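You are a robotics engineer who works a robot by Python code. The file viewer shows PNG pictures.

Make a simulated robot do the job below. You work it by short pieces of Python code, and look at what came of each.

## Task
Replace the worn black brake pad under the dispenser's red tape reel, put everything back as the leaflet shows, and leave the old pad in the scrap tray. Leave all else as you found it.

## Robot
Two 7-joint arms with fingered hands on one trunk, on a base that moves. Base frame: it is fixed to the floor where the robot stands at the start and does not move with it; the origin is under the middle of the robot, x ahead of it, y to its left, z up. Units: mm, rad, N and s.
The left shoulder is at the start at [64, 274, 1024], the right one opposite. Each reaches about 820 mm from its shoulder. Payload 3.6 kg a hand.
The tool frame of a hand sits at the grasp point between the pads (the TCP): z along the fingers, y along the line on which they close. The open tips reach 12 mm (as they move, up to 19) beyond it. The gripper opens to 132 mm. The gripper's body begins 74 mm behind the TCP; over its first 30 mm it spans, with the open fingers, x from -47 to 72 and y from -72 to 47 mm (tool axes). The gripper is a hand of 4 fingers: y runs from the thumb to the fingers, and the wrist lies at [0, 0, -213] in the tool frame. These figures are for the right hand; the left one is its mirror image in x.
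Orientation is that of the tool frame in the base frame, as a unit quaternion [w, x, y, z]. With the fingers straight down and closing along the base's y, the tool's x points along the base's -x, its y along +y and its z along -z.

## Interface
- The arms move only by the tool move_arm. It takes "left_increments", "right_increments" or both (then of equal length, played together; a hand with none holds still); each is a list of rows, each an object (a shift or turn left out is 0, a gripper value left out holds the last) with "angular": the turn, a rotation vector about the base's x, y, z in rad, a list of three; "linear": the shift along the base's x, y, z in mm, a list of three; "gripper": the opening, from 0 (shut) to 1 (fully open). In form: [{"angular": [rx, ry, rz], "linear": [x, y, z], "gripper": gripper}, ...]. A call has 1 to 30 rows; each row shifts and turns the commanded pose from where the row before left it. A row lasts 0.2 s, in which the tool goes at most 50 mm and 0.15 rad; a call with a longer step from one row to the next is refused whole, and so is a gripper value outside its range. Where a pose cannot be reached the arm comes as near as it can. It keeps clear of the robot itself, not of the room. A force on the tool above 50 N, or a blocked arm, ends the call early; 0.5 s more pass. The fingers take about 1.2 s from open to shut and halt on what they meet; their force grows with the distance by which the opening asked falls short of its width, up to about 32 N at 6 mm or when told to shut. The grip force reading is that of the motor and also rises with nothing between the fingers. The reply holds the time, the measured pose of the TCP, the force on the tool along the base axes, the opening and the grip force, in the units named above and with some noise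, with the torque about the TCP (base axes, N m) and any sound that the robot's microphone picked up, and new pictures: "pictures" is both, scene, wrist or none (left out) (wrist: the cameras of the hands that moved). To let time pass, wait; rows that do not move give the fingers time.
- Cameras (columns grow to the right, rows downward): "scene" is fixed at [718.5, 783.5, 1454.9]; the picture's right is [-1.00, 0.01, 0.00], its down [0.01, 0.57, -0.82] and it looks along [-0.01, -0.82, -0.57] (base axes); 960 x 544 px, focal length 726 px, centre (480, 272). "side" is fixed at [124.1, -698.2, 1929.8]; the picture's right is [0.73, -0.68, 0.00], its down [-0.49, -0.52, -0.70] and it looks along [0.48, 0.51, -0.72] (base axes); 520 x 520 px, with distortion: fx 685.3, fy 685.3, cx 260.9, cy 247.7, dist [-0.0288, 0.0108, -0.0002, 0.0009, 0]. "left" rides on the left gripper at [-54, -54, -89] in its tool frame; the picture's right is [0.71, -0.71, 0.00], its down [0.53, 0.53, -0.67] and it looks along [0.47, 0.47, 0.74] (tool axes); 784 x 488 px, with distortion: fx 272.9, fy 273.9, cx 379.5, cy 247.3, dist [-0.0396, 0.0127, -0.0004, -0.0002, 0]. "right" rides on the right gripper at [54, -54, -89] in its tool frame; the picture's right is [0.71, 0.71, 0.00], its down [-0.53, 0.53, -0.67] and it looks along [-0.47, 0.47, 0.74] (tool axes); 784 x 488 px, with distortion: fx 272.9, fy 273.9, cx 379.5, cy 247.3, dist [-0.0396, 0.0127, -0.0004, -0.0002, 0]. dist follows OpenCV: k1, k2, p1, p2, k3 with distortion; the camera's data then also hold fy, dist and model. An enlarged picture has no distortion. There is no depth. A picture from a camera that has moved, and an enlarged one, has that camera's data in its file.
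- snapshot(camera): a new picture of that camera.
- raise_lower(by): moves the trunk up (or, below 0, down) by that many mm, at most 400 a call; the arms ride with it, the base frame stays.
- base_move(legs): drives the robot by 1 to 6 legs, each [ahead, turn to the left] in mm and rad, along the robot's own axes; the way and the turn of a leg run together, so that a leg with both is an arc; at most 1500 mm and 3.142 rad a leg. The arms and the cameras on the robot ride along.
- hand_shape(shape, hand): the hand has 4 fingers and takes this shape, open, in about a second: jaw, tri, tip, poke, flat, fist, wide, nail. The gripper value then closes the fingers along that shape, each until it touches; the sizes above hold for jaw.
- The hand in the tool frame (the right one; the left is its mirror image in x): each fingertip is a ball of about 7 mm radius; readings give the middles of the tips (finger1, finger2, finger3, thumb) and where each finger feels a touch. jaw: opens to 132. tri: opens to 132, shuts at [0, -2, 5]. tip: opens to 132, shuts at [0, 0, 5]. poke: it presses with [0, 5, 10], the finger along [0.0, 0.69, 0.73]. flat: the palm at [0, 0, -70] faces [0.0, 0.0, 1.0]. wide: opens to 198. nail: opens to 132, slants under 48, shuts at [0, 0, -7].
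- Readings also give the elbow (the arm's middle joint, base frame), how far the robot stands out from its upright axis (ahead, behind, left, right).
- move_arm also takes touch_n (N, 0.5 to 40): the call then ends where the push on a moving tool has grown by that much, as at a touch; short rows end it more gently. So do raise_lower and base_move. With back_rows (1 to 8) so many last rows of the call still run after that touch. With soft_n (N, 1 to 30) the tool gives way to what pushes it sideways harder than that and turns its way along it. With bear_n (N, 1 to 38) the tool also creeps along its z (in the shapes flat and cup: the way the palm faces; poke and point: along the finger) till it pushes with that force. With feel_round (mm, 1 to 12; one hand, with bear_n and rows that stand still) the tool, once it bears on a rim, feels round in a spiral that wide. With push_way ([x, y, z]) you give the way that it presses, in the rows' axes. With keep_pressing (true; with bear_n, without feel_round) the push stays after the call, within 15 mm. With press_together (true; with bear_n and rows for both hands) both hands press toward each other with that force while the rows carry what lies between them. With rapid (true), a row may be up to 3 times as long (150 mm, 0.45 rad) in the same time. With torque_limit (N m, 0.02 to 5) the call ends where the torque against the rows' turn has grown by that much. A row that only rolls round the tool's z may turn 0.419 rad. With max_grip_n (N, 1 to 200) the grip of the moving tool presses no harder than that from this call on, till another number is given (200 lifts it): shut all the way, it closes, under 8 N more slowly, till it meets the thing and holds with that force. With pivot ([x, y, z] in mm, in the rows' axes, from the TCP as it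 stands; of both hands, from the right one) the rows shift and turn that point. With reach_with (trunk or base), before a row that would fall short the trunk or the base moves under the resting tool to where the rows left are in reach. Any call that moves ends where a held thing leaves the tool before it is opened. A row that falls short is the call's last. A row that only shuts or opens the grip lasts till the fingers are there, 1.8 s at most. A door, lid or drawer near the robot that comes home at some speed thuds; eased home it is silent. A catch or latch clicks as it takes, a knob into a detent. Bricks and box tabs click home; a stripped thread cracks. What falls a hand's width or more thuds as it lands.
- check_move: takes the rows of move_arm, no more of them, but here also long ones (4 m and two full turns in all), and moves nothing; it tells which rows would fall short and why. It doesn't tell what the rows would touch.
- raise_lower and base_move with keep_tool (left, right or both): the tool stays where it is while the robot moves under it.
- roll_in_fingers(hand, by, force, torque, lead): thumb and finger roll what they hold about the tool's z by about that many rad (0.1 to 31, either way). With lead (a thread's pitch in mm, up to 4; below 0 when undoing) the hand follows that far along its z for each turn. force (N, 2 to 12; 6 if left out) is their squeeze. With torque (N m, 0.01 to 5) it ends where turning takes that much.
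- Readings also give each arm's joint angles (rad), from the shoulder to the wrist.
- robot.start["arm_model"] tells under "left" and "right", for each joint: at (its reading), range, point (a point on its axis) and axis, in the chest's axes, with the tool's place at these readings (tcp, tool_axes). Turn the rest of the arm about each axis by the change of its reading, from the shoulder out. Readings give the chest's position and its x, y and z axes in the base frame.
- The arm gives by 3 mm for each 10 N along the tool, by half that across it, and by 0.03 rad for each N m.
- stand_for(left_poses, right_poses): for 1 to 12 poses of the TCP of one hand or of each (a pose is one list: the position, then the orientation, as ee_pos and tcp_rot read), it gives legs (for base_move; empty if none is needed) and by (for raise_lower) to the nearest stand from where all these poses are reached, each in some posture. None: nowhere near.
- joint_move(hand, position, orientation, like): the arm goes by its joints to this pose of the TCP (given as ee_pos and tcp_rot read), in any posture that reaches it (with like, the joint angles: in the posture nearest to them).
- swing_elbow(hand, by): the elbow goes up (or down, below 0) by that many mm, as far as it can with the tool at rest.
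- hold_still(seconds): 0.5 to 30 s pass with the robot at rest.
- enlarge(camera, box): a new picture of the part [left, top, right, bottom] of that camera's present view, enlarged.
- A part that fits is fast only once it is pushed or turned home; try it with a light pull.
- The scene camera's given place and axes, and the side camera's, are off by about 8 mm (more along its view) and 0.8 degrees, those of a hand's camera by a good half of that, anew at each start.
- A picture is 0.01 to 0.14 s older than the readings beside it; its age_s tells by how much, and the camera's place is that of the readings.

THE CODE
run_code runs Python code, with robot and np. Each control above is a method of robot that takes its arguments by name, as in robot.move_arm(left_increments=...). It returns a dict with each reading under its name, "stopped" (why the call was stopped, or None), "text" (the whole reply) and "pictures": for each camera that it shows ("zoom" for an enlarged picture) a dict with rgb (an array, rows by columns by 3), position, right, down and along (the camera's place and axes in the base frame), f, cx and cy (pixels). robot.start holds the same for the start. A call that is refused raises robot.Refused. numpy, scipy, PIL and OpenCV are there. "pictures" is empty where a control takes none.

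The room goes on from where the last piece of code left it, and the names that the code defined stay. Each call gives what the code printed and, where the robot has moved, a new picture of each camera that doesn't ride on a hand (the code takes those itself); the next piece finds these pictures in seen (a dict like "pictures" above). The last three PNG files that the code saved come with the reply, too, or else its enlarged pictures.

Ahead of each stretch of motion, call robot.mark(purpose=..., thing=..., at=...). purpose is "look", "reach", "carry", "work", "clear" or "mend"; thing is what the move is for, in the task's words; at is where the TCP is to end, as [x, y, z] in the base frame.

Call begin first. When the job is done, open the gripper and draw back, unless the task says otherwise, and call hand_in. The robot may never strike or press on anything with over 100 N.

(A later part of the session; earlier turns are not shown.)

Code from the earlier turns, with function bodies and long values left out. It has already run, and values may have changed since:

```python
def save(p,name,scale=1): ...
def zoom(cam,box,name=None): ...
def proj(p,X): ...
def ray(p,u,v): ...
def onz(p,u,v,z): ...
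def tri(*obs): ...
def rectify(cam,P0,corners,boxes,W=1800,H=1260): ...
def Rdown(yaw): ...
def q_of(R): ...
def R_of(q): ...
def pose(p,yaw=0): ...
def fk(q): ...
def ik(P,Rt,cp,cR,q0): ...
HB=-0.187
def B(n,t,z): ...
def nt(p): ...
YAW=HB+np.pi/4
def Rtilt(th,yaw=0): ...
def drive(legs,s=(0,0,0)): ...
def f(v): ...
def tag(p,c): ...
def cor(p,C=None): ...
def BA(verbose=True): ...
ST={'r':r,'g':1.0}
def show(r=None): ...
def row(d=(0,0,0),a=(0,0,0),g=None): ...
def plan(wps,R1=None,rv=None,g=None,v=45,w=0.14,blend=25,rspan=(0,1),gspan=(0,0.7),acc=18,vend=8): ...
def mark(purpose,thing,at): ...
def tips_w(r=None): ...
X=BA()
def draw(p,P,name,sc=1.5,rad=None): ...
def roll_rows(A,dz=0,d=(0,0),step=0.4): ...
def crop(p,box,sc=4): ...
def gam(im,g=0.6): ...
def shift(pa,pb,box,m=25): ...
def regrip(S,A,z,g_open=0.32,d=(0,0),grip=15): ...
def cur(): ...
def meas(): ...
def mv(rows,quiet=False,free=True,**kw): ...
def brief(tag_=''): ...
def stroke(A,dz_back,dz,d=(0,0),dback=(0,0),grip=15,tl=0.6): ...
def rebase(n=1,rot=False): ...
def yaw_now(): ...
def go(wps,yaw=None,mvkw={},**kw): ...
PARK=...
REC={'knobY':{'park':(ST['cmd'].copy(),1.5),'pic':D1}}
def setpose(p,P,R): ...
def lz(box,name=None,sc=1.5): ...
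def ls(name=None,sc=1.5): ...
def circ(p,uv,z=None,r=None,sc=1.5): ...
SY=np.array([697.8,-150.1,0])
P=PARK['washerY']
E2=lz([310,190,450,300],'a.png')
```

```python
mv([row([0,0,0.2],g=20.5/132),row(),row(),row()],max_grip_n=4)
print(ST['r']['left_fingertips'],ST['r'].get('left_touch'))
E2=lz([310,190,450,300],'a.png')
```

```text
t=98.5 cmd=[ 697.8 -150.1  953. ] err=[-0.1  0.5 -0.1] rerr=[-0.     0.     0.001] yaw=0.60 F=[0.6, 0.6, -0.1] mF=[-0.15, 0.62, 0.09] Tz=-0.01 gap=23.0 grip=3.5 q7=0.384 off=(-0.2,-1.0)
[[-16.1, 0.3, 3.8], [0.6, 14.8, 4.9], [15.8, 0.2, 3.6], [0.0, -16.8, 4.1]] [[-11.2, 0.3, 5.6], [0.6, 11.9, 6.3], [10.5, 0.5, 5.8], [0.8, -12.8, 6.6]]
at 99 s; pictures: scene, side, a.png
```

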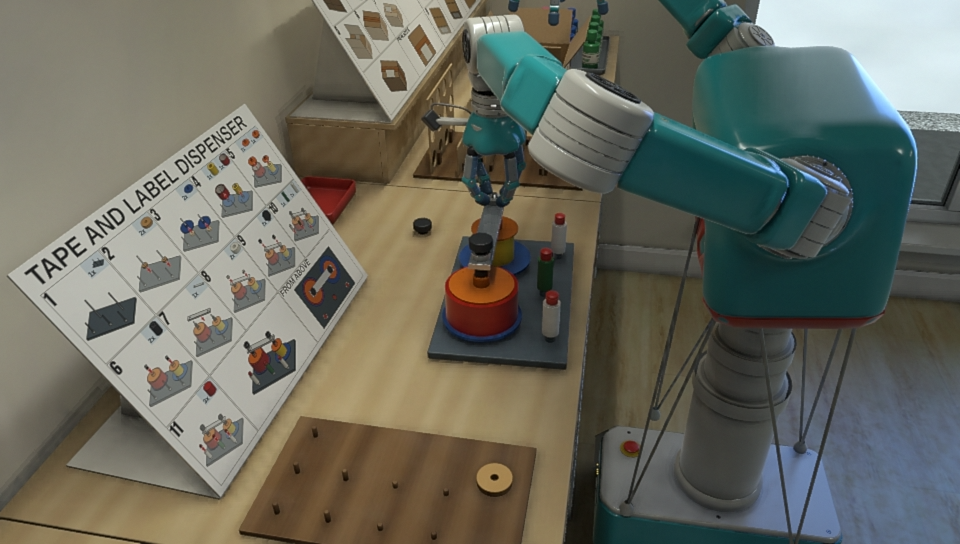

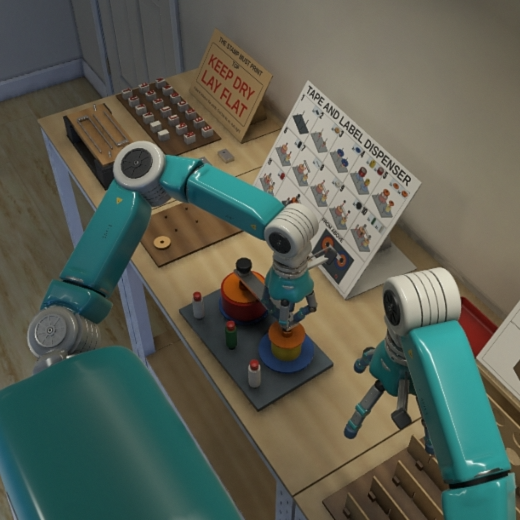

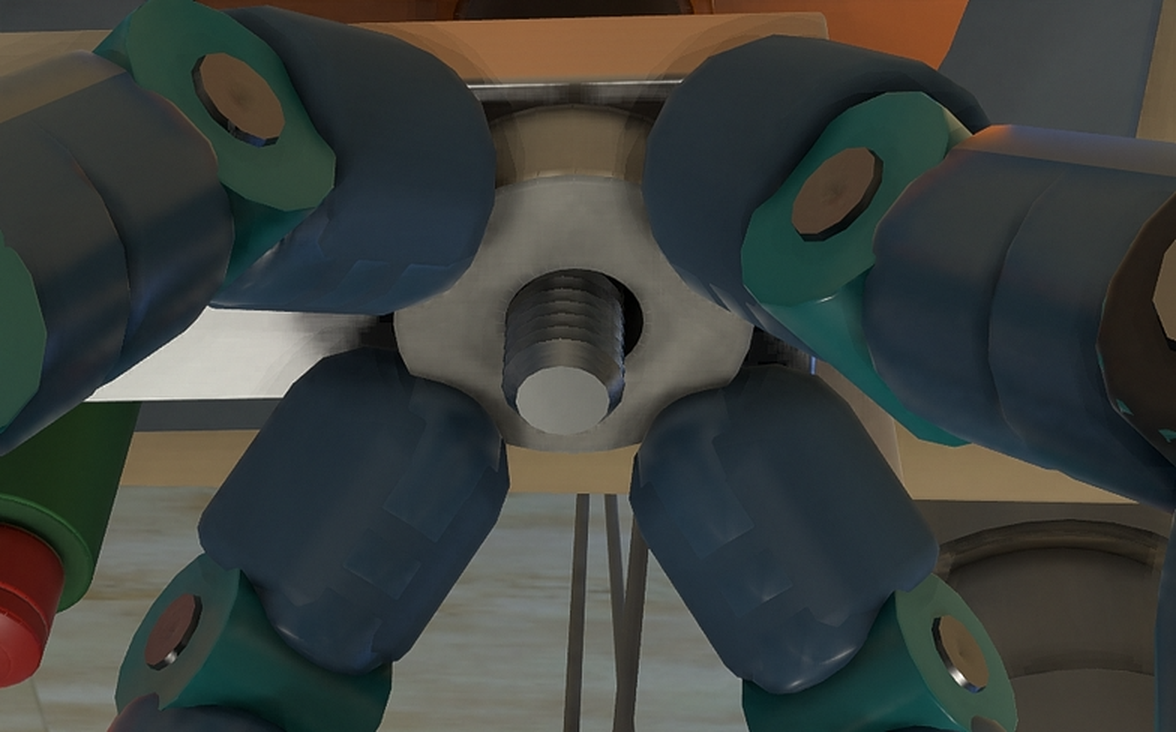

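```python
mark('carry','washer over the yellow reel',P+[0,0,834])
mv([row([0,0,3]),row([0,0,6]),row([0,0,8]),row([0,0,8])])
E3=lz([310,190,450,300],'a.png'); E3b=lz([310,150,450,260])
print(ST['r']['left_fingertips'],ST['r'].get('left_touch'))
SZ9=tag(zoom('scene',[420,150,580,240],'b.png'),'scene')
```

```text
STOPPED: stopped in row 4 (left hand): the held thing left the tool; the commanded pose is now the measured one | off [ -0.6   0.1 -16. ] [-0.     0.     0.001]
 t=99.6 cmd=[ 697.8 -150.1  978. ] err=[ -0.6   0.1 -16. ] rerr=[-0.     0.     0.001] yaw=0.60 F=[0.9, -0.4, 1.3] mF=None Tz=0.0 gap=19.6 grip=0.0 q7=0.368 off=(0.6,-0.7)
[[-15.6, 0.3, 4.7], [-0.6, 15.2, 4.5], [16.9, 0.5, 5.0], [0.1, -16.5, 5.4]] None
at 100 s; pictures: scene, side, a.png, b.png
```

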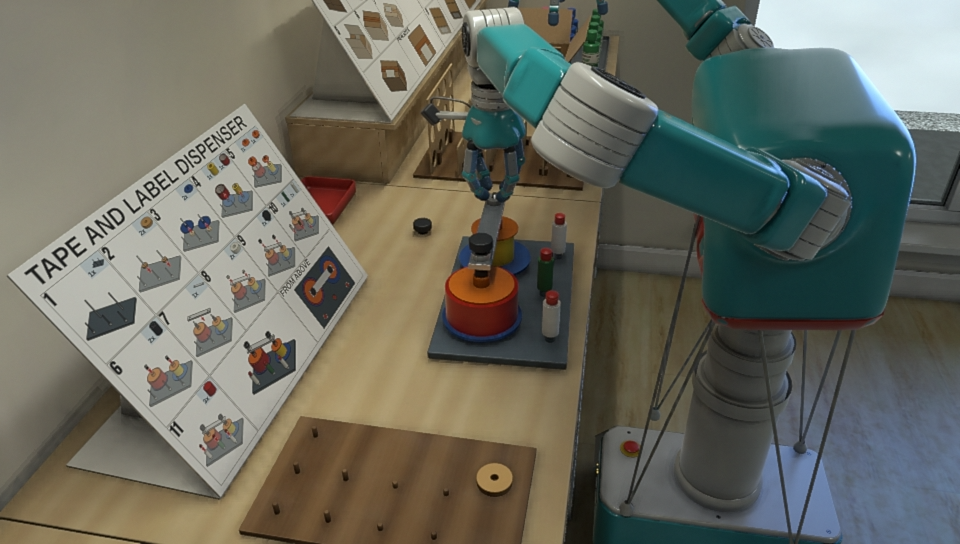

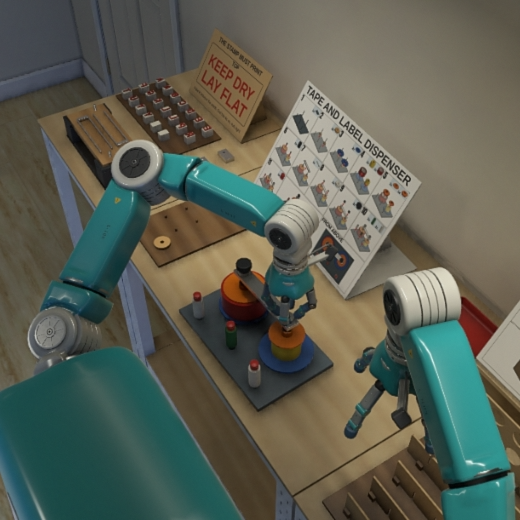

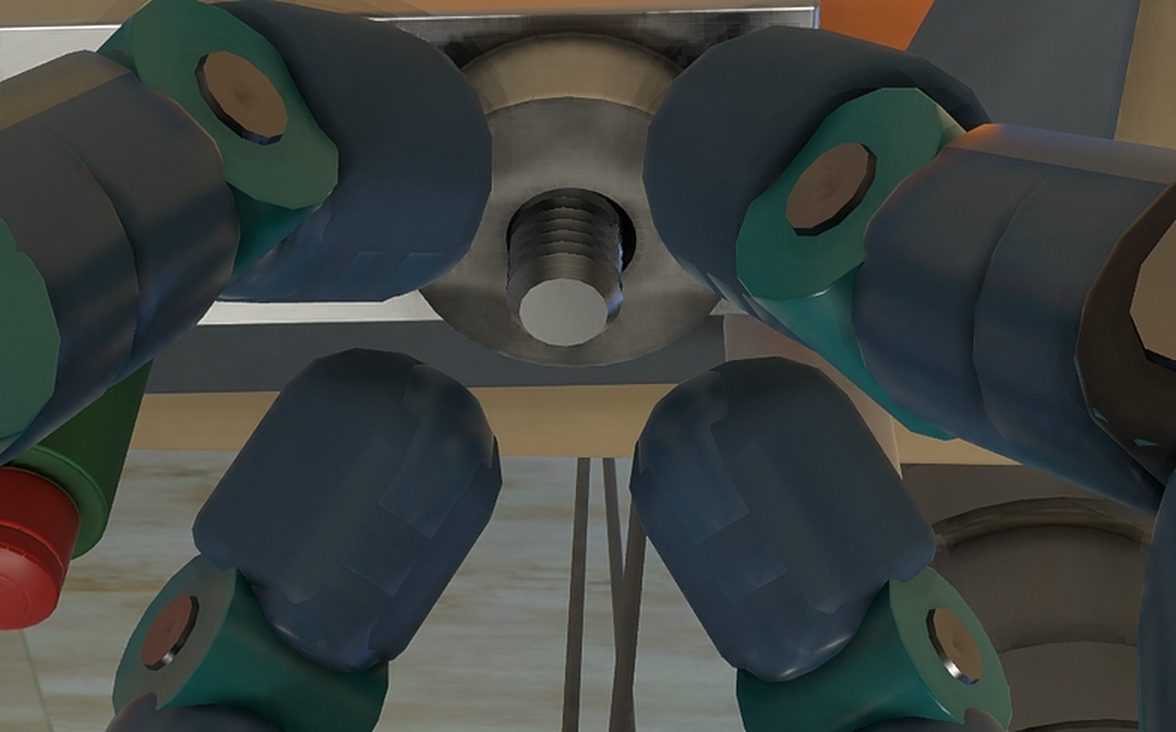

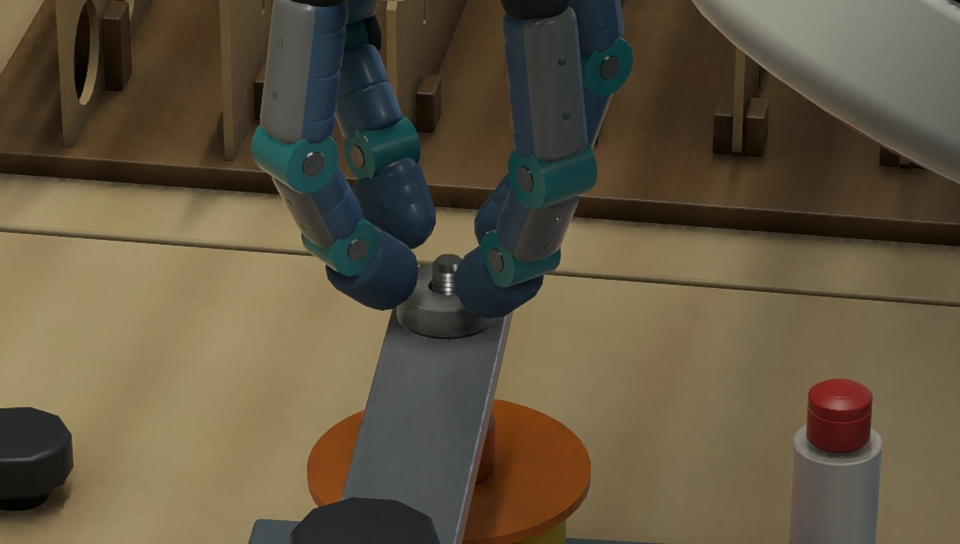

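```python
ST['cmd'][2]=962.0; setpose(E3,*cur())
print(circ(E3,[(485,110),(525,100),(568,96),(610,100),(648,111),(420,290),(470,340),(520,361),(575,367),(640,357),(690,330),(720,299)],r=12))
mark('mend','washer over the yellow reel',SY+[0,0,945])
r=robot.hand_shape(shape='nail',hand='left'); ST['r']=r; ST['g']=1; print(r['left_fingertips'])
mv([row(g=34/132)])
print(ST['r']['left_fingertips'])
N1=lz([290,150,470,300],'a.png')
SZ9=tag(zoom('scene',[400,130,600,240],'b.png'),'scene')
```

```text
(array([ 697.5 , -149.98,  949.24,   12.  ]), 0.21)
[[-92.7, 0.2, -5.6], [-0.2, 69.1, 5.6], [92.9, 0.2, -6.1], [0.4, -68.4, 7.0]]
 t=103.1 cmd=[ 697.8 -150.1  962. ] err=[-0.8  0.1  0.2] rerr=[-0.     0.     0.001] yaw=0.60 F=[0.4, 0.2, -0.7] mF=[0.05, -0.01, 0.0] Tz=-0.01 gap=34.2 grip=0.0 q7=0.368 off=(0.2,-0.7)
[[-92.7, 0.2, -5.6], [0.3, 22.7, -6.8], [93.2, -0.1, -7.1], [0.8, -24.1, -5.9]]
at 103 s; pictures: scene, side, a.png, b.png
```

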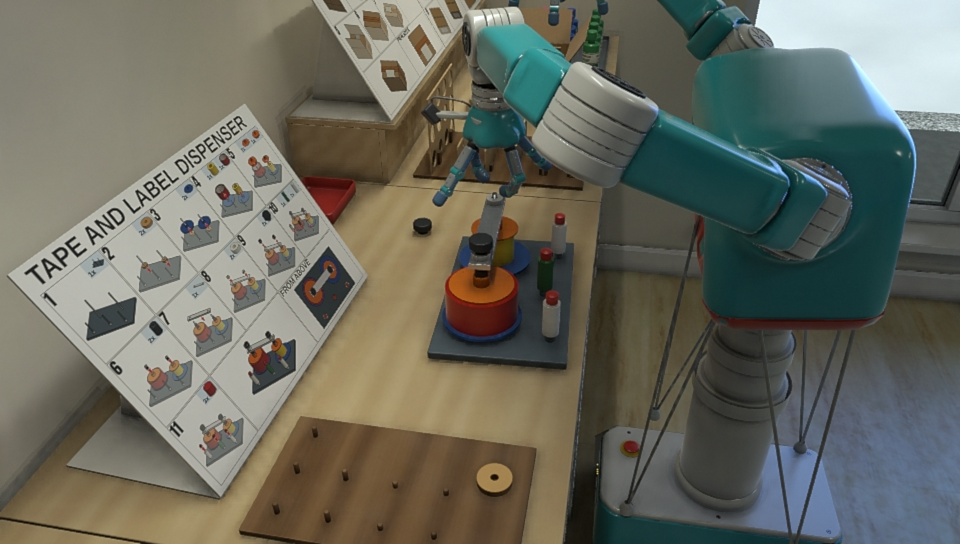

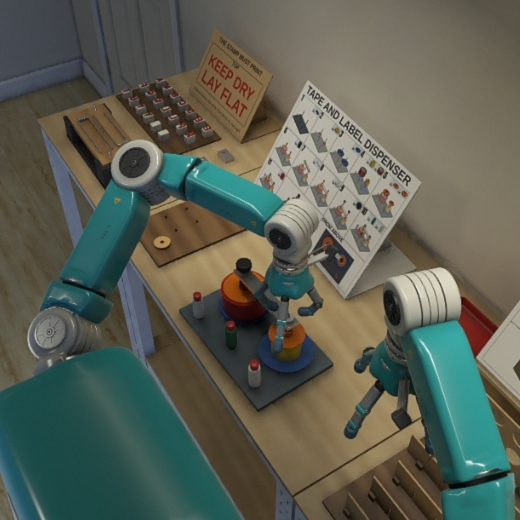

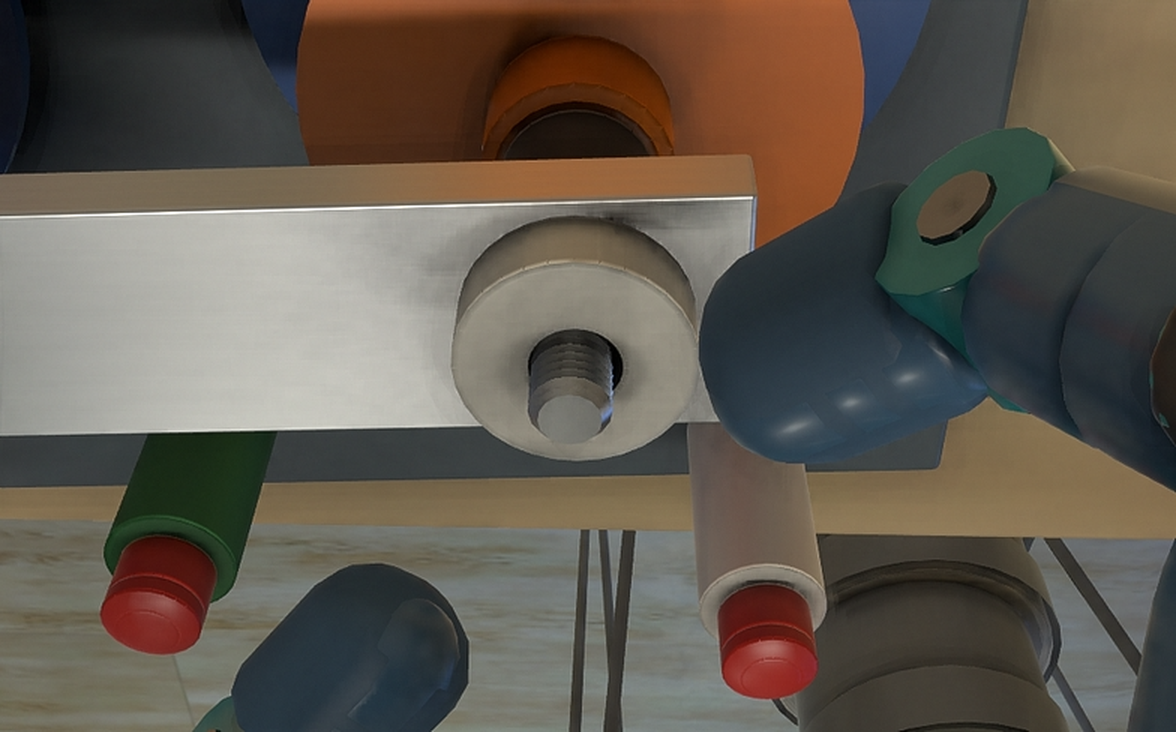

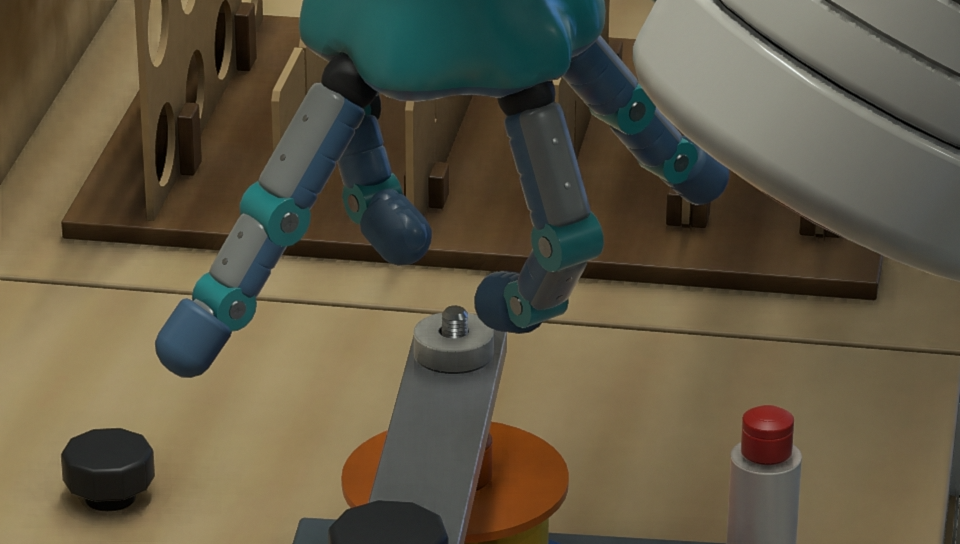

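```python
go([SY+[0,0,947]],mvkw=dict(quiet=True))
mv([row([0,0,-1.5])]*6,touch_n=2.5)
if ST['r']['stopped']: ST['cmd'][2]=meas()[0][2]
print(ST['r']['left_fingertips'],ST['r'].get('left_touch'))
N2=lz([290,170,470,300],'a.png')
SZ9=tag(zoom('scene',[420,150,580,240],'b.png'),'scene')
```

```text
t=105.4 cmd=[ 697.8 -150.1  938. ] err=[-0.3 -2.2  1.3] rerr=[-0.     0.     0.001] yaw=0.60 F=[0.0, 0.5, -0.3] mF=None Tz=-0.01 gap=33.9 grip=0.1 q7=0.387 off=(0.2,0.7)
[[-92.7, 0.2, -5.6], [-0.6, 24.7, -7.3], [93.1, 0.7, -6.5], [-0.7, -23.4, -7.0]] None
at 105 s; pictures: scene, side, a.png, b.png
```

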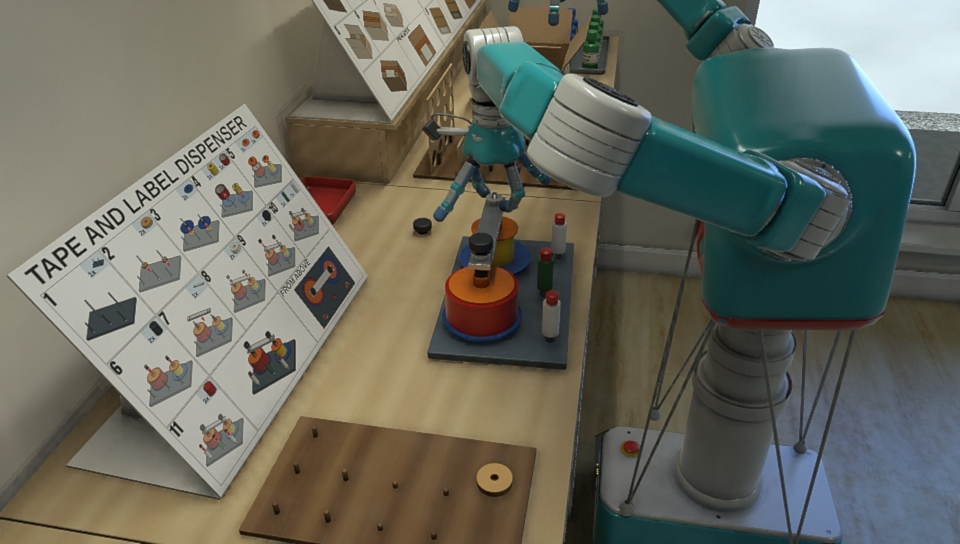

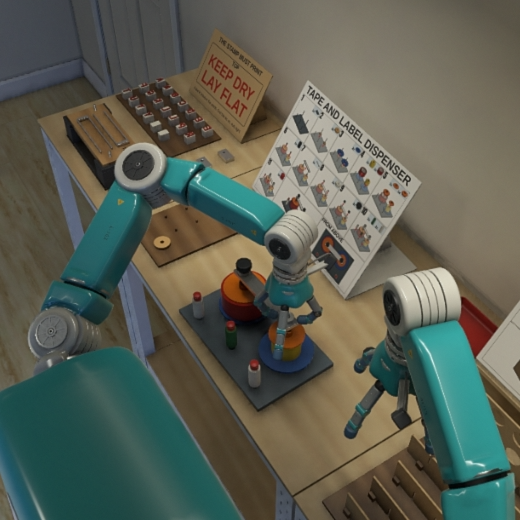

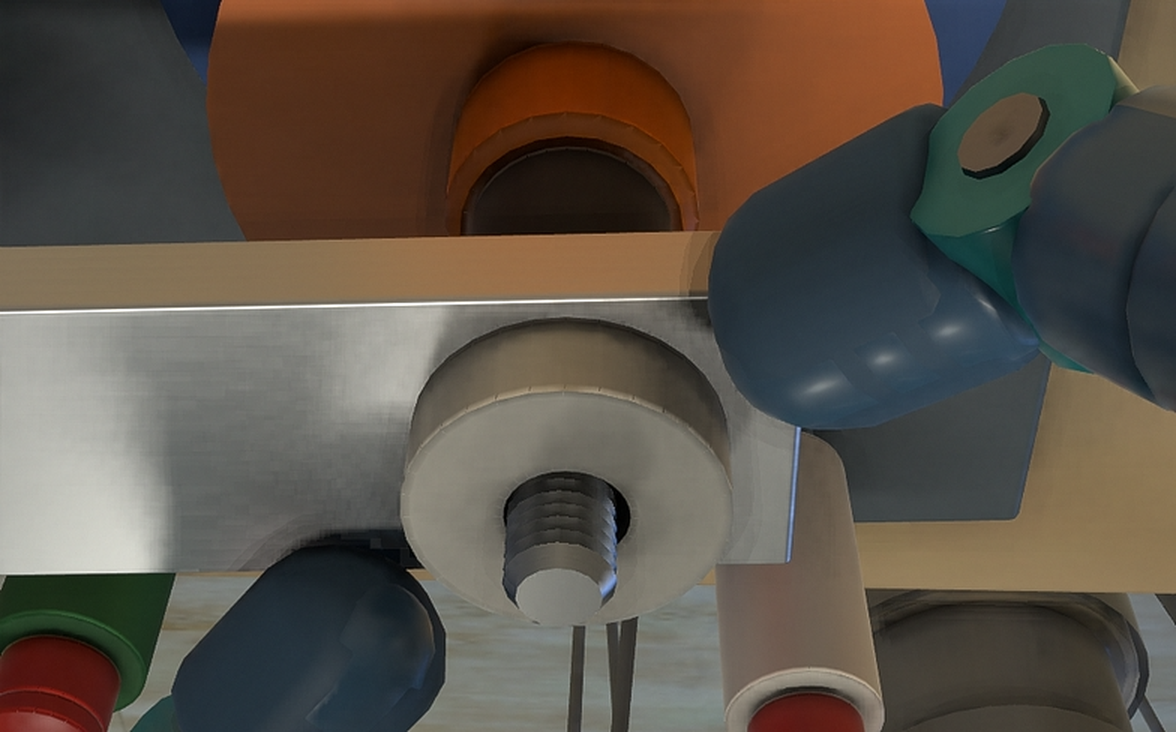

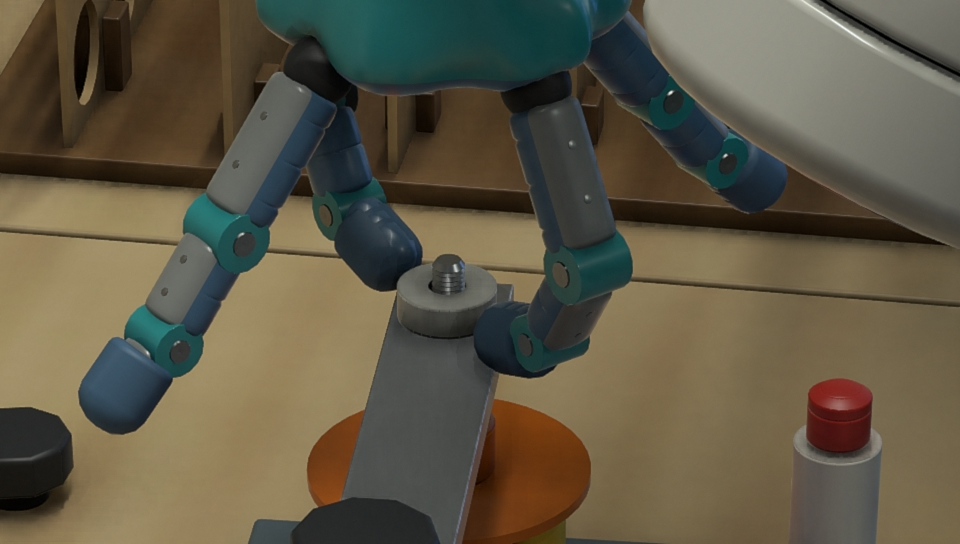

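```python
print(circ(N2,[(401,500),(420,445),(480,403),(565,386),(650,402),(712,445),(733,505),(700,580),(640,615),(480,604),(425,560)],r=12))
mv([row([0,0,2.8])],quiet=True)
mv([row(g=0.0),row(),row()],max_grip_n=5)
print(ST['r']['left_fingertips'],ST['r'].get('left_touch'))
N3=lz([290,170,470,300],'a.png')
SZ9=tag(zoom('scene',[420,150,580,240],'b.png'),'scene')
```

```text
(array([ 697.71, -150.  ,  948.64,   12.  ]), 0.23)
 t=107.8 cmd=[ 697.8 -150.1  940.8] err=[ 0.  -0.6  1.2] rerr=[-0.     0.     0.001] yaw=0.60 F=[-0.5, -0.6, -0.1] mF=[0.0, 0.07, -0.01] Tz=0.01 gap=18.9 grip=5.0 q7=0.387 off=(0.0,-0.2)
[[-83.5, -0.5, 0.1], [0.0, 15.2, -6.5], [83.5, -0.8, 0.3], [0.4, -15.7, -7.1]] [None, [0.0, 10.4, -6.6], None, [0.3, -11.7, -6.7]]
at 108 s; pictures: scene, side, a.png, b.png
```

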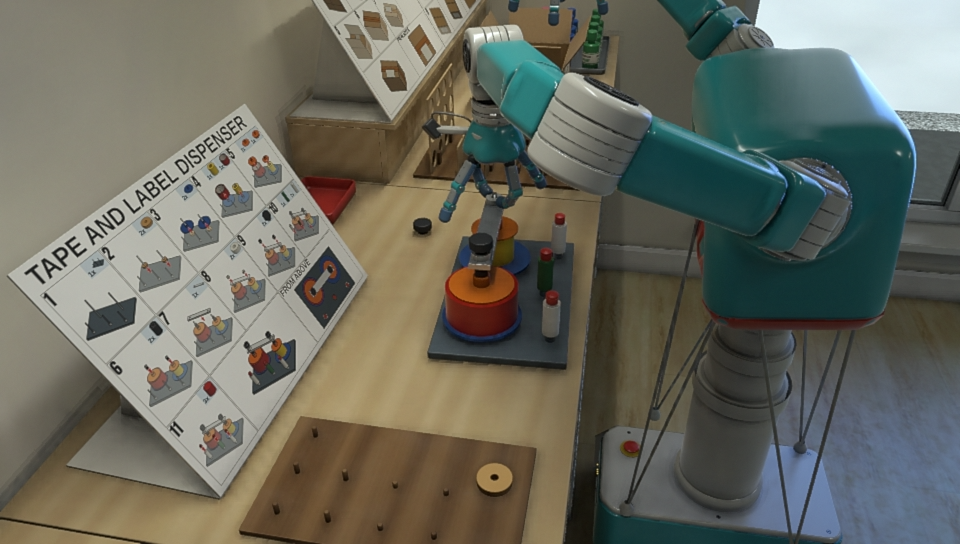

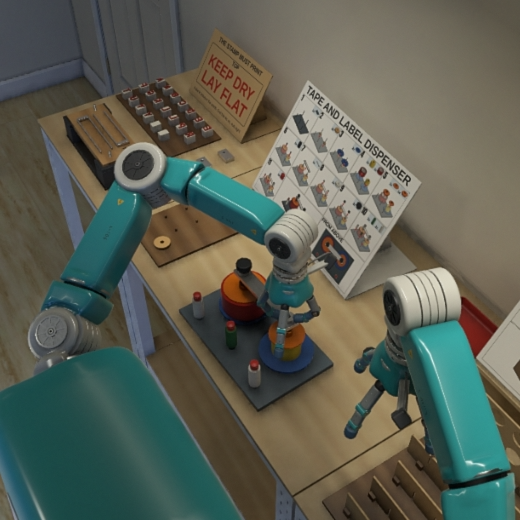

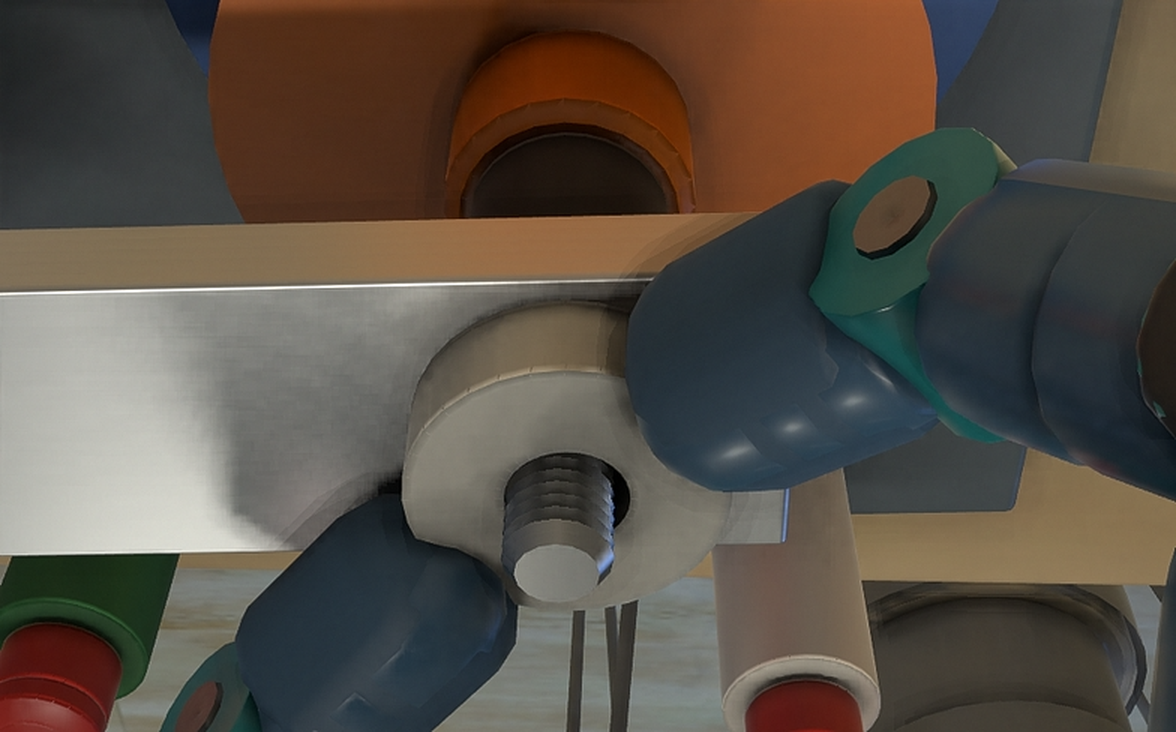

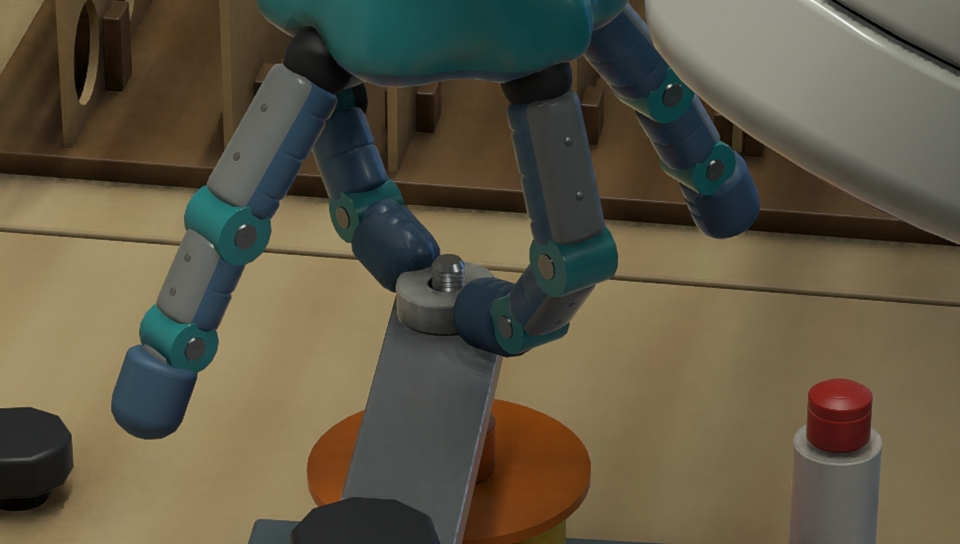

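```python
mark('carry','washer over the yellow reel',P+[0,0,826])
mv([row([0,0,3]),row([0,0,6]),row([0,0,8]),row([0,0,8])])
print(ST['r']['left_fingertips'],ST['r'].get('left_touch'))
N4=lz([290,170,470,300],'a.png')
SZ9=tag(zoom('scene',[420,150,580,240],'b.png'),'scene')
```

```text
t=109.1 cmd=[ 697.8 -150.1  965.8] err=[-0.5 -0.5  0.7] rerr=[-0.     0.     0.001] yaw=0.60 F=[0.6, -0.4, -0.5] mF=None Tz=-0.01 gap=18.6 grip=4.9 q7=0.37 off=(0.0,0.0)
[[-79.4, 0.2, 2.2], [0.0, 15.2, -6.5], [79.4, -0.3, 2.4], [0.3, -15.2, -7.1]] [None, [-1.3, 10.9, -2.0], None, [-2.4, -10.3, -1.0]]
at 109 s; pictures: scene, side, a.png, b.png
```

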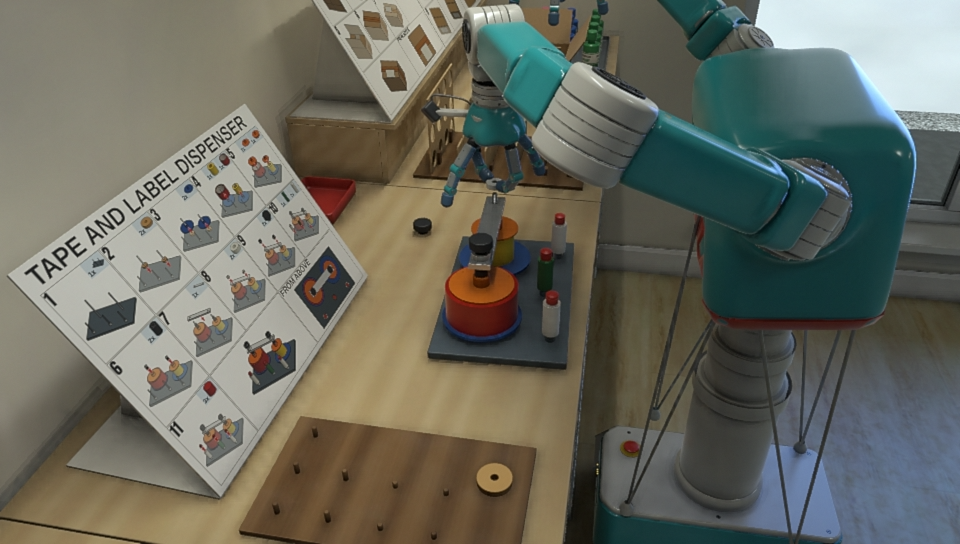

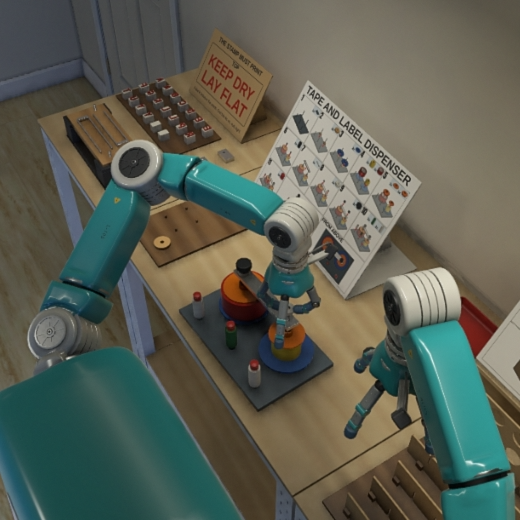

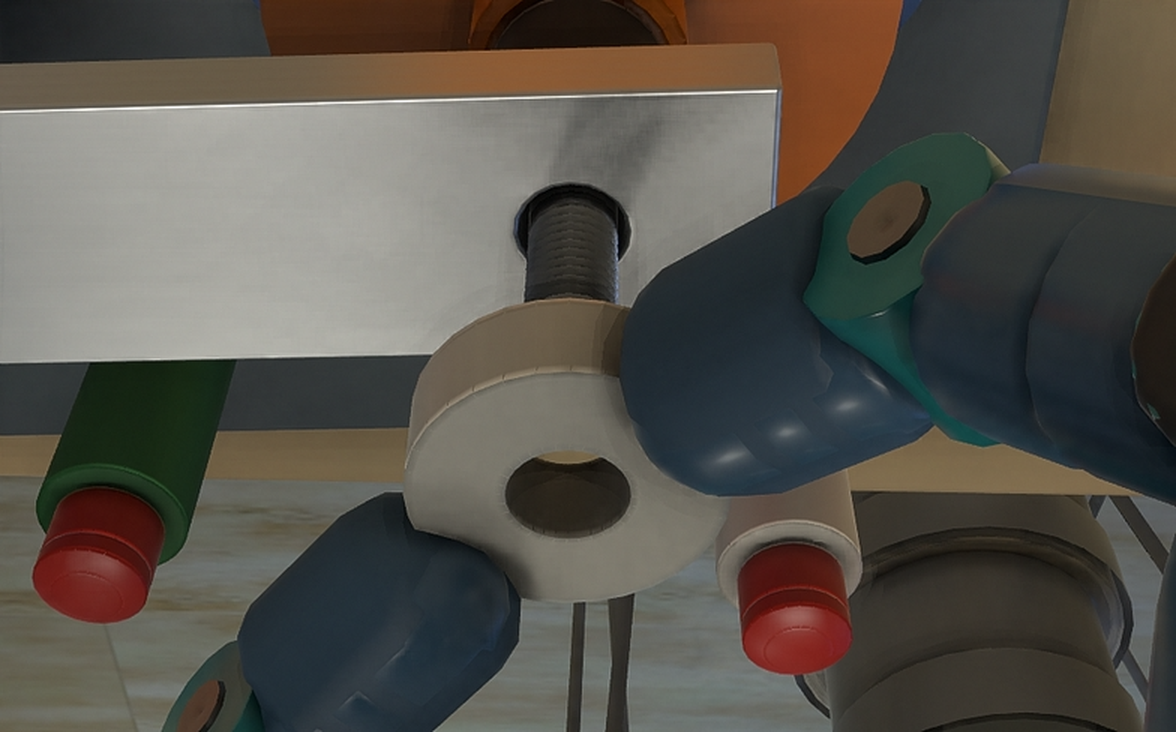

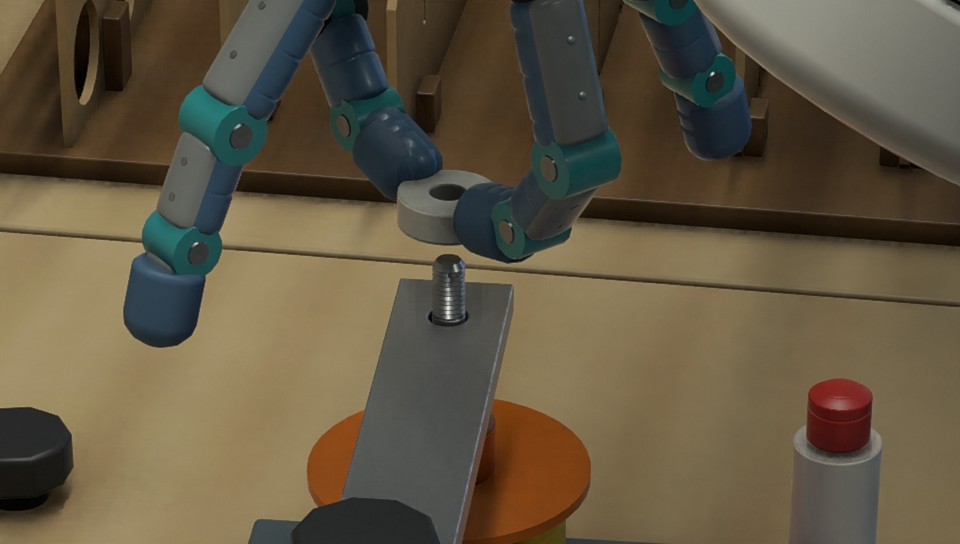

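```python
REC['washerY']={'off':(ST['cmd'].copy(),YAW),'pic_off':N4}
PARK['washerY']=P=B(885,-42,0)
mark('carry','washer over the yellow reel',P+[0,0,828])
go([SY+[0,0,995],P+[0,0,990],P+[0,0,838]],yaw=HB,blend=[20,75])
print(ST['r']['left_fingertips'],ST['r'].get('left_touch'))
mv([row([0,0,-2])]*8,touch_n=2.5)
if ST['r']['stopped']: ST['cmd'][2]=meas()[0][2]
print(ST['r']['left_fingertips'],ST['r'].get('left_touch'))
N5=lz([290,170,470,300],'a.png')
SZ9=tag(zoom('scene',[320,160,480,250],'b.png'),'scene')
```

```text
t=111.5 cmd=[ 861.8 -205.8  838. ] err=[ 1.2 -0.  -0.3] rerr=[ 0.002  0.002 -0.001] yaw=-0.19 F=[0.3, 0.1, -0.4] mF=None Tz=0.01 gap=18.6 grip=4.7 q7=-0.859 off=(0.0,0.0)
[[-79.4, 0.2, 2.2], [0.0, 15.2, -6.5], [79.4, -0.3, 2.4], [0.3, -15.2, -7.1]] [None, [-0.8, 10.8, -1.6], None, [-1.8, -11.1, -0.4]]
STOPPED: stopped in row 8 (left hand): the force on the tool changed by as much as was asked; the commanded pose now lies on the row's line, as far along as the tool got | off [-0.1  0.6  5.6] [0.    0.004 0.003]
 t=113.7 cmd=[ 861.8 -205.8  822. ] err=[-0.1  0.6  5.6] rerr=[0.    0.004 0.003] yaw=-0.19 F=[0.7, 0.3, 1.2] mF=None Tz=-0.02 gap=18.6 grip=5.3 q7=-0.852 off=(0.0,0.0)
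[[-79.4, 0.2, 2.2], [0.0, 15.2, -6.5], [79.4, -0.3, 2.4], [0.3, -15.2, -7.1]] [[-78.6, 0.6, 6.6], [-0.7, 11.7, -2.0], [79.0, -0.4, 8.8], [-2.3, -10.6, -1.2]]
at 114 s; pictures: scene, side, a.png, b.png
```

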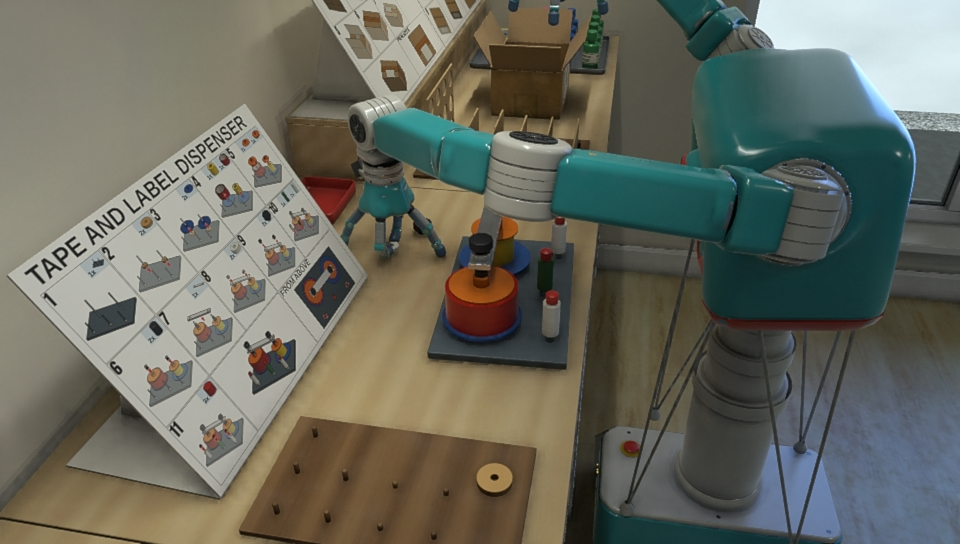

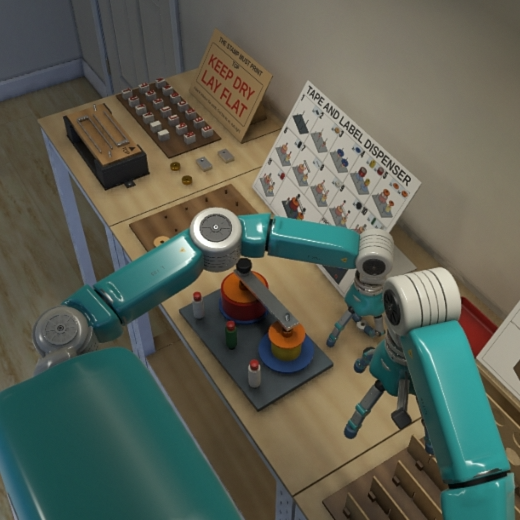

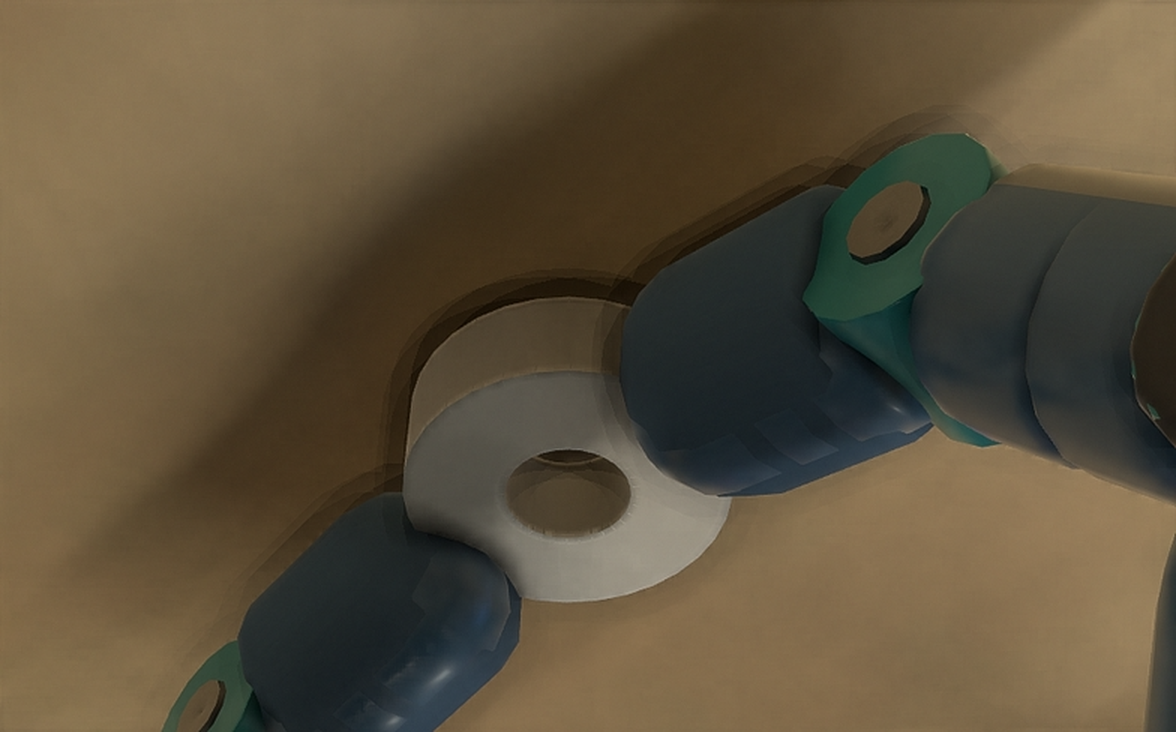

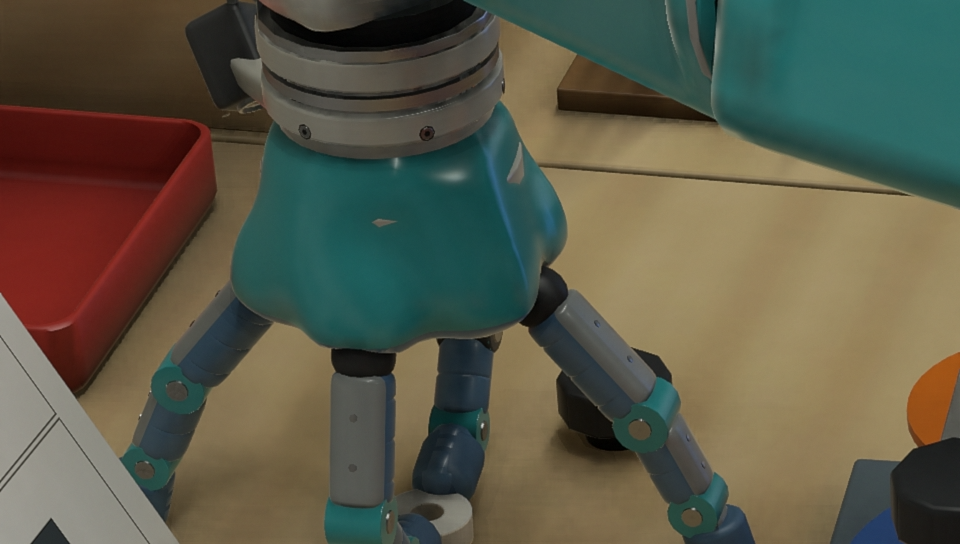

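```python
print(ST['r']['left_elbow'])
ZT=820.3
REC['washerY']['park']=(ST['cmd'].copy(),HB)
mark('clear','washer over the yellow reel',P+[0,0,860])
mv([row(g=33/132)],quiet=True)
N6=lz([290,170,470,300],'a.png')
print(ST['r']['left_fingertips'])
SR=SY+(X['knobR_top']-X['knobY_top'])*[1,1,0]; print(SR)
mark('reach','knob over the red reel',SR+[0,0,955])
go([P+[0,0,1005],SR+[0,0,1010],SR+[0,0,985]],yaw=-2.4,blend=[110,20],g=43/132,gspan=(0.3,1),rspan=(0.12,1))
print(ST['r']['left_fingertips'])
F1=lz([300,150,460,270],'b.png')
```

```text
[659.7, -0.2, 1062.3]
[[-95.4, 0.0, -7.8], [1.0, 22.6, -6.9], [96.0, 0.2, -9.2], [0.3, -23.4, -7.2]]
[718.66061339  -8.03113024   0.        ]
 t=119.2 cmd=[718.7  -8.  985. ] err=[-0.7 -1.  -0.5] rerr=[ 0.001  0.003 -0.001] yaw=-2.40 F=[0.3, -0.7, 0.7] mF=None Tz=0.01 gap=41.4 grip=0.1 q7=-2.866 off=(0.2,0.3)
[[-95.4, 0.0, -7.8], [-0.2, 28.2, -6.0], [95.9, -0.4, -9.8], [-0.4, -27.6, -7.6]]
at 119 s; pictures: scene, side, a.png, b.png
```

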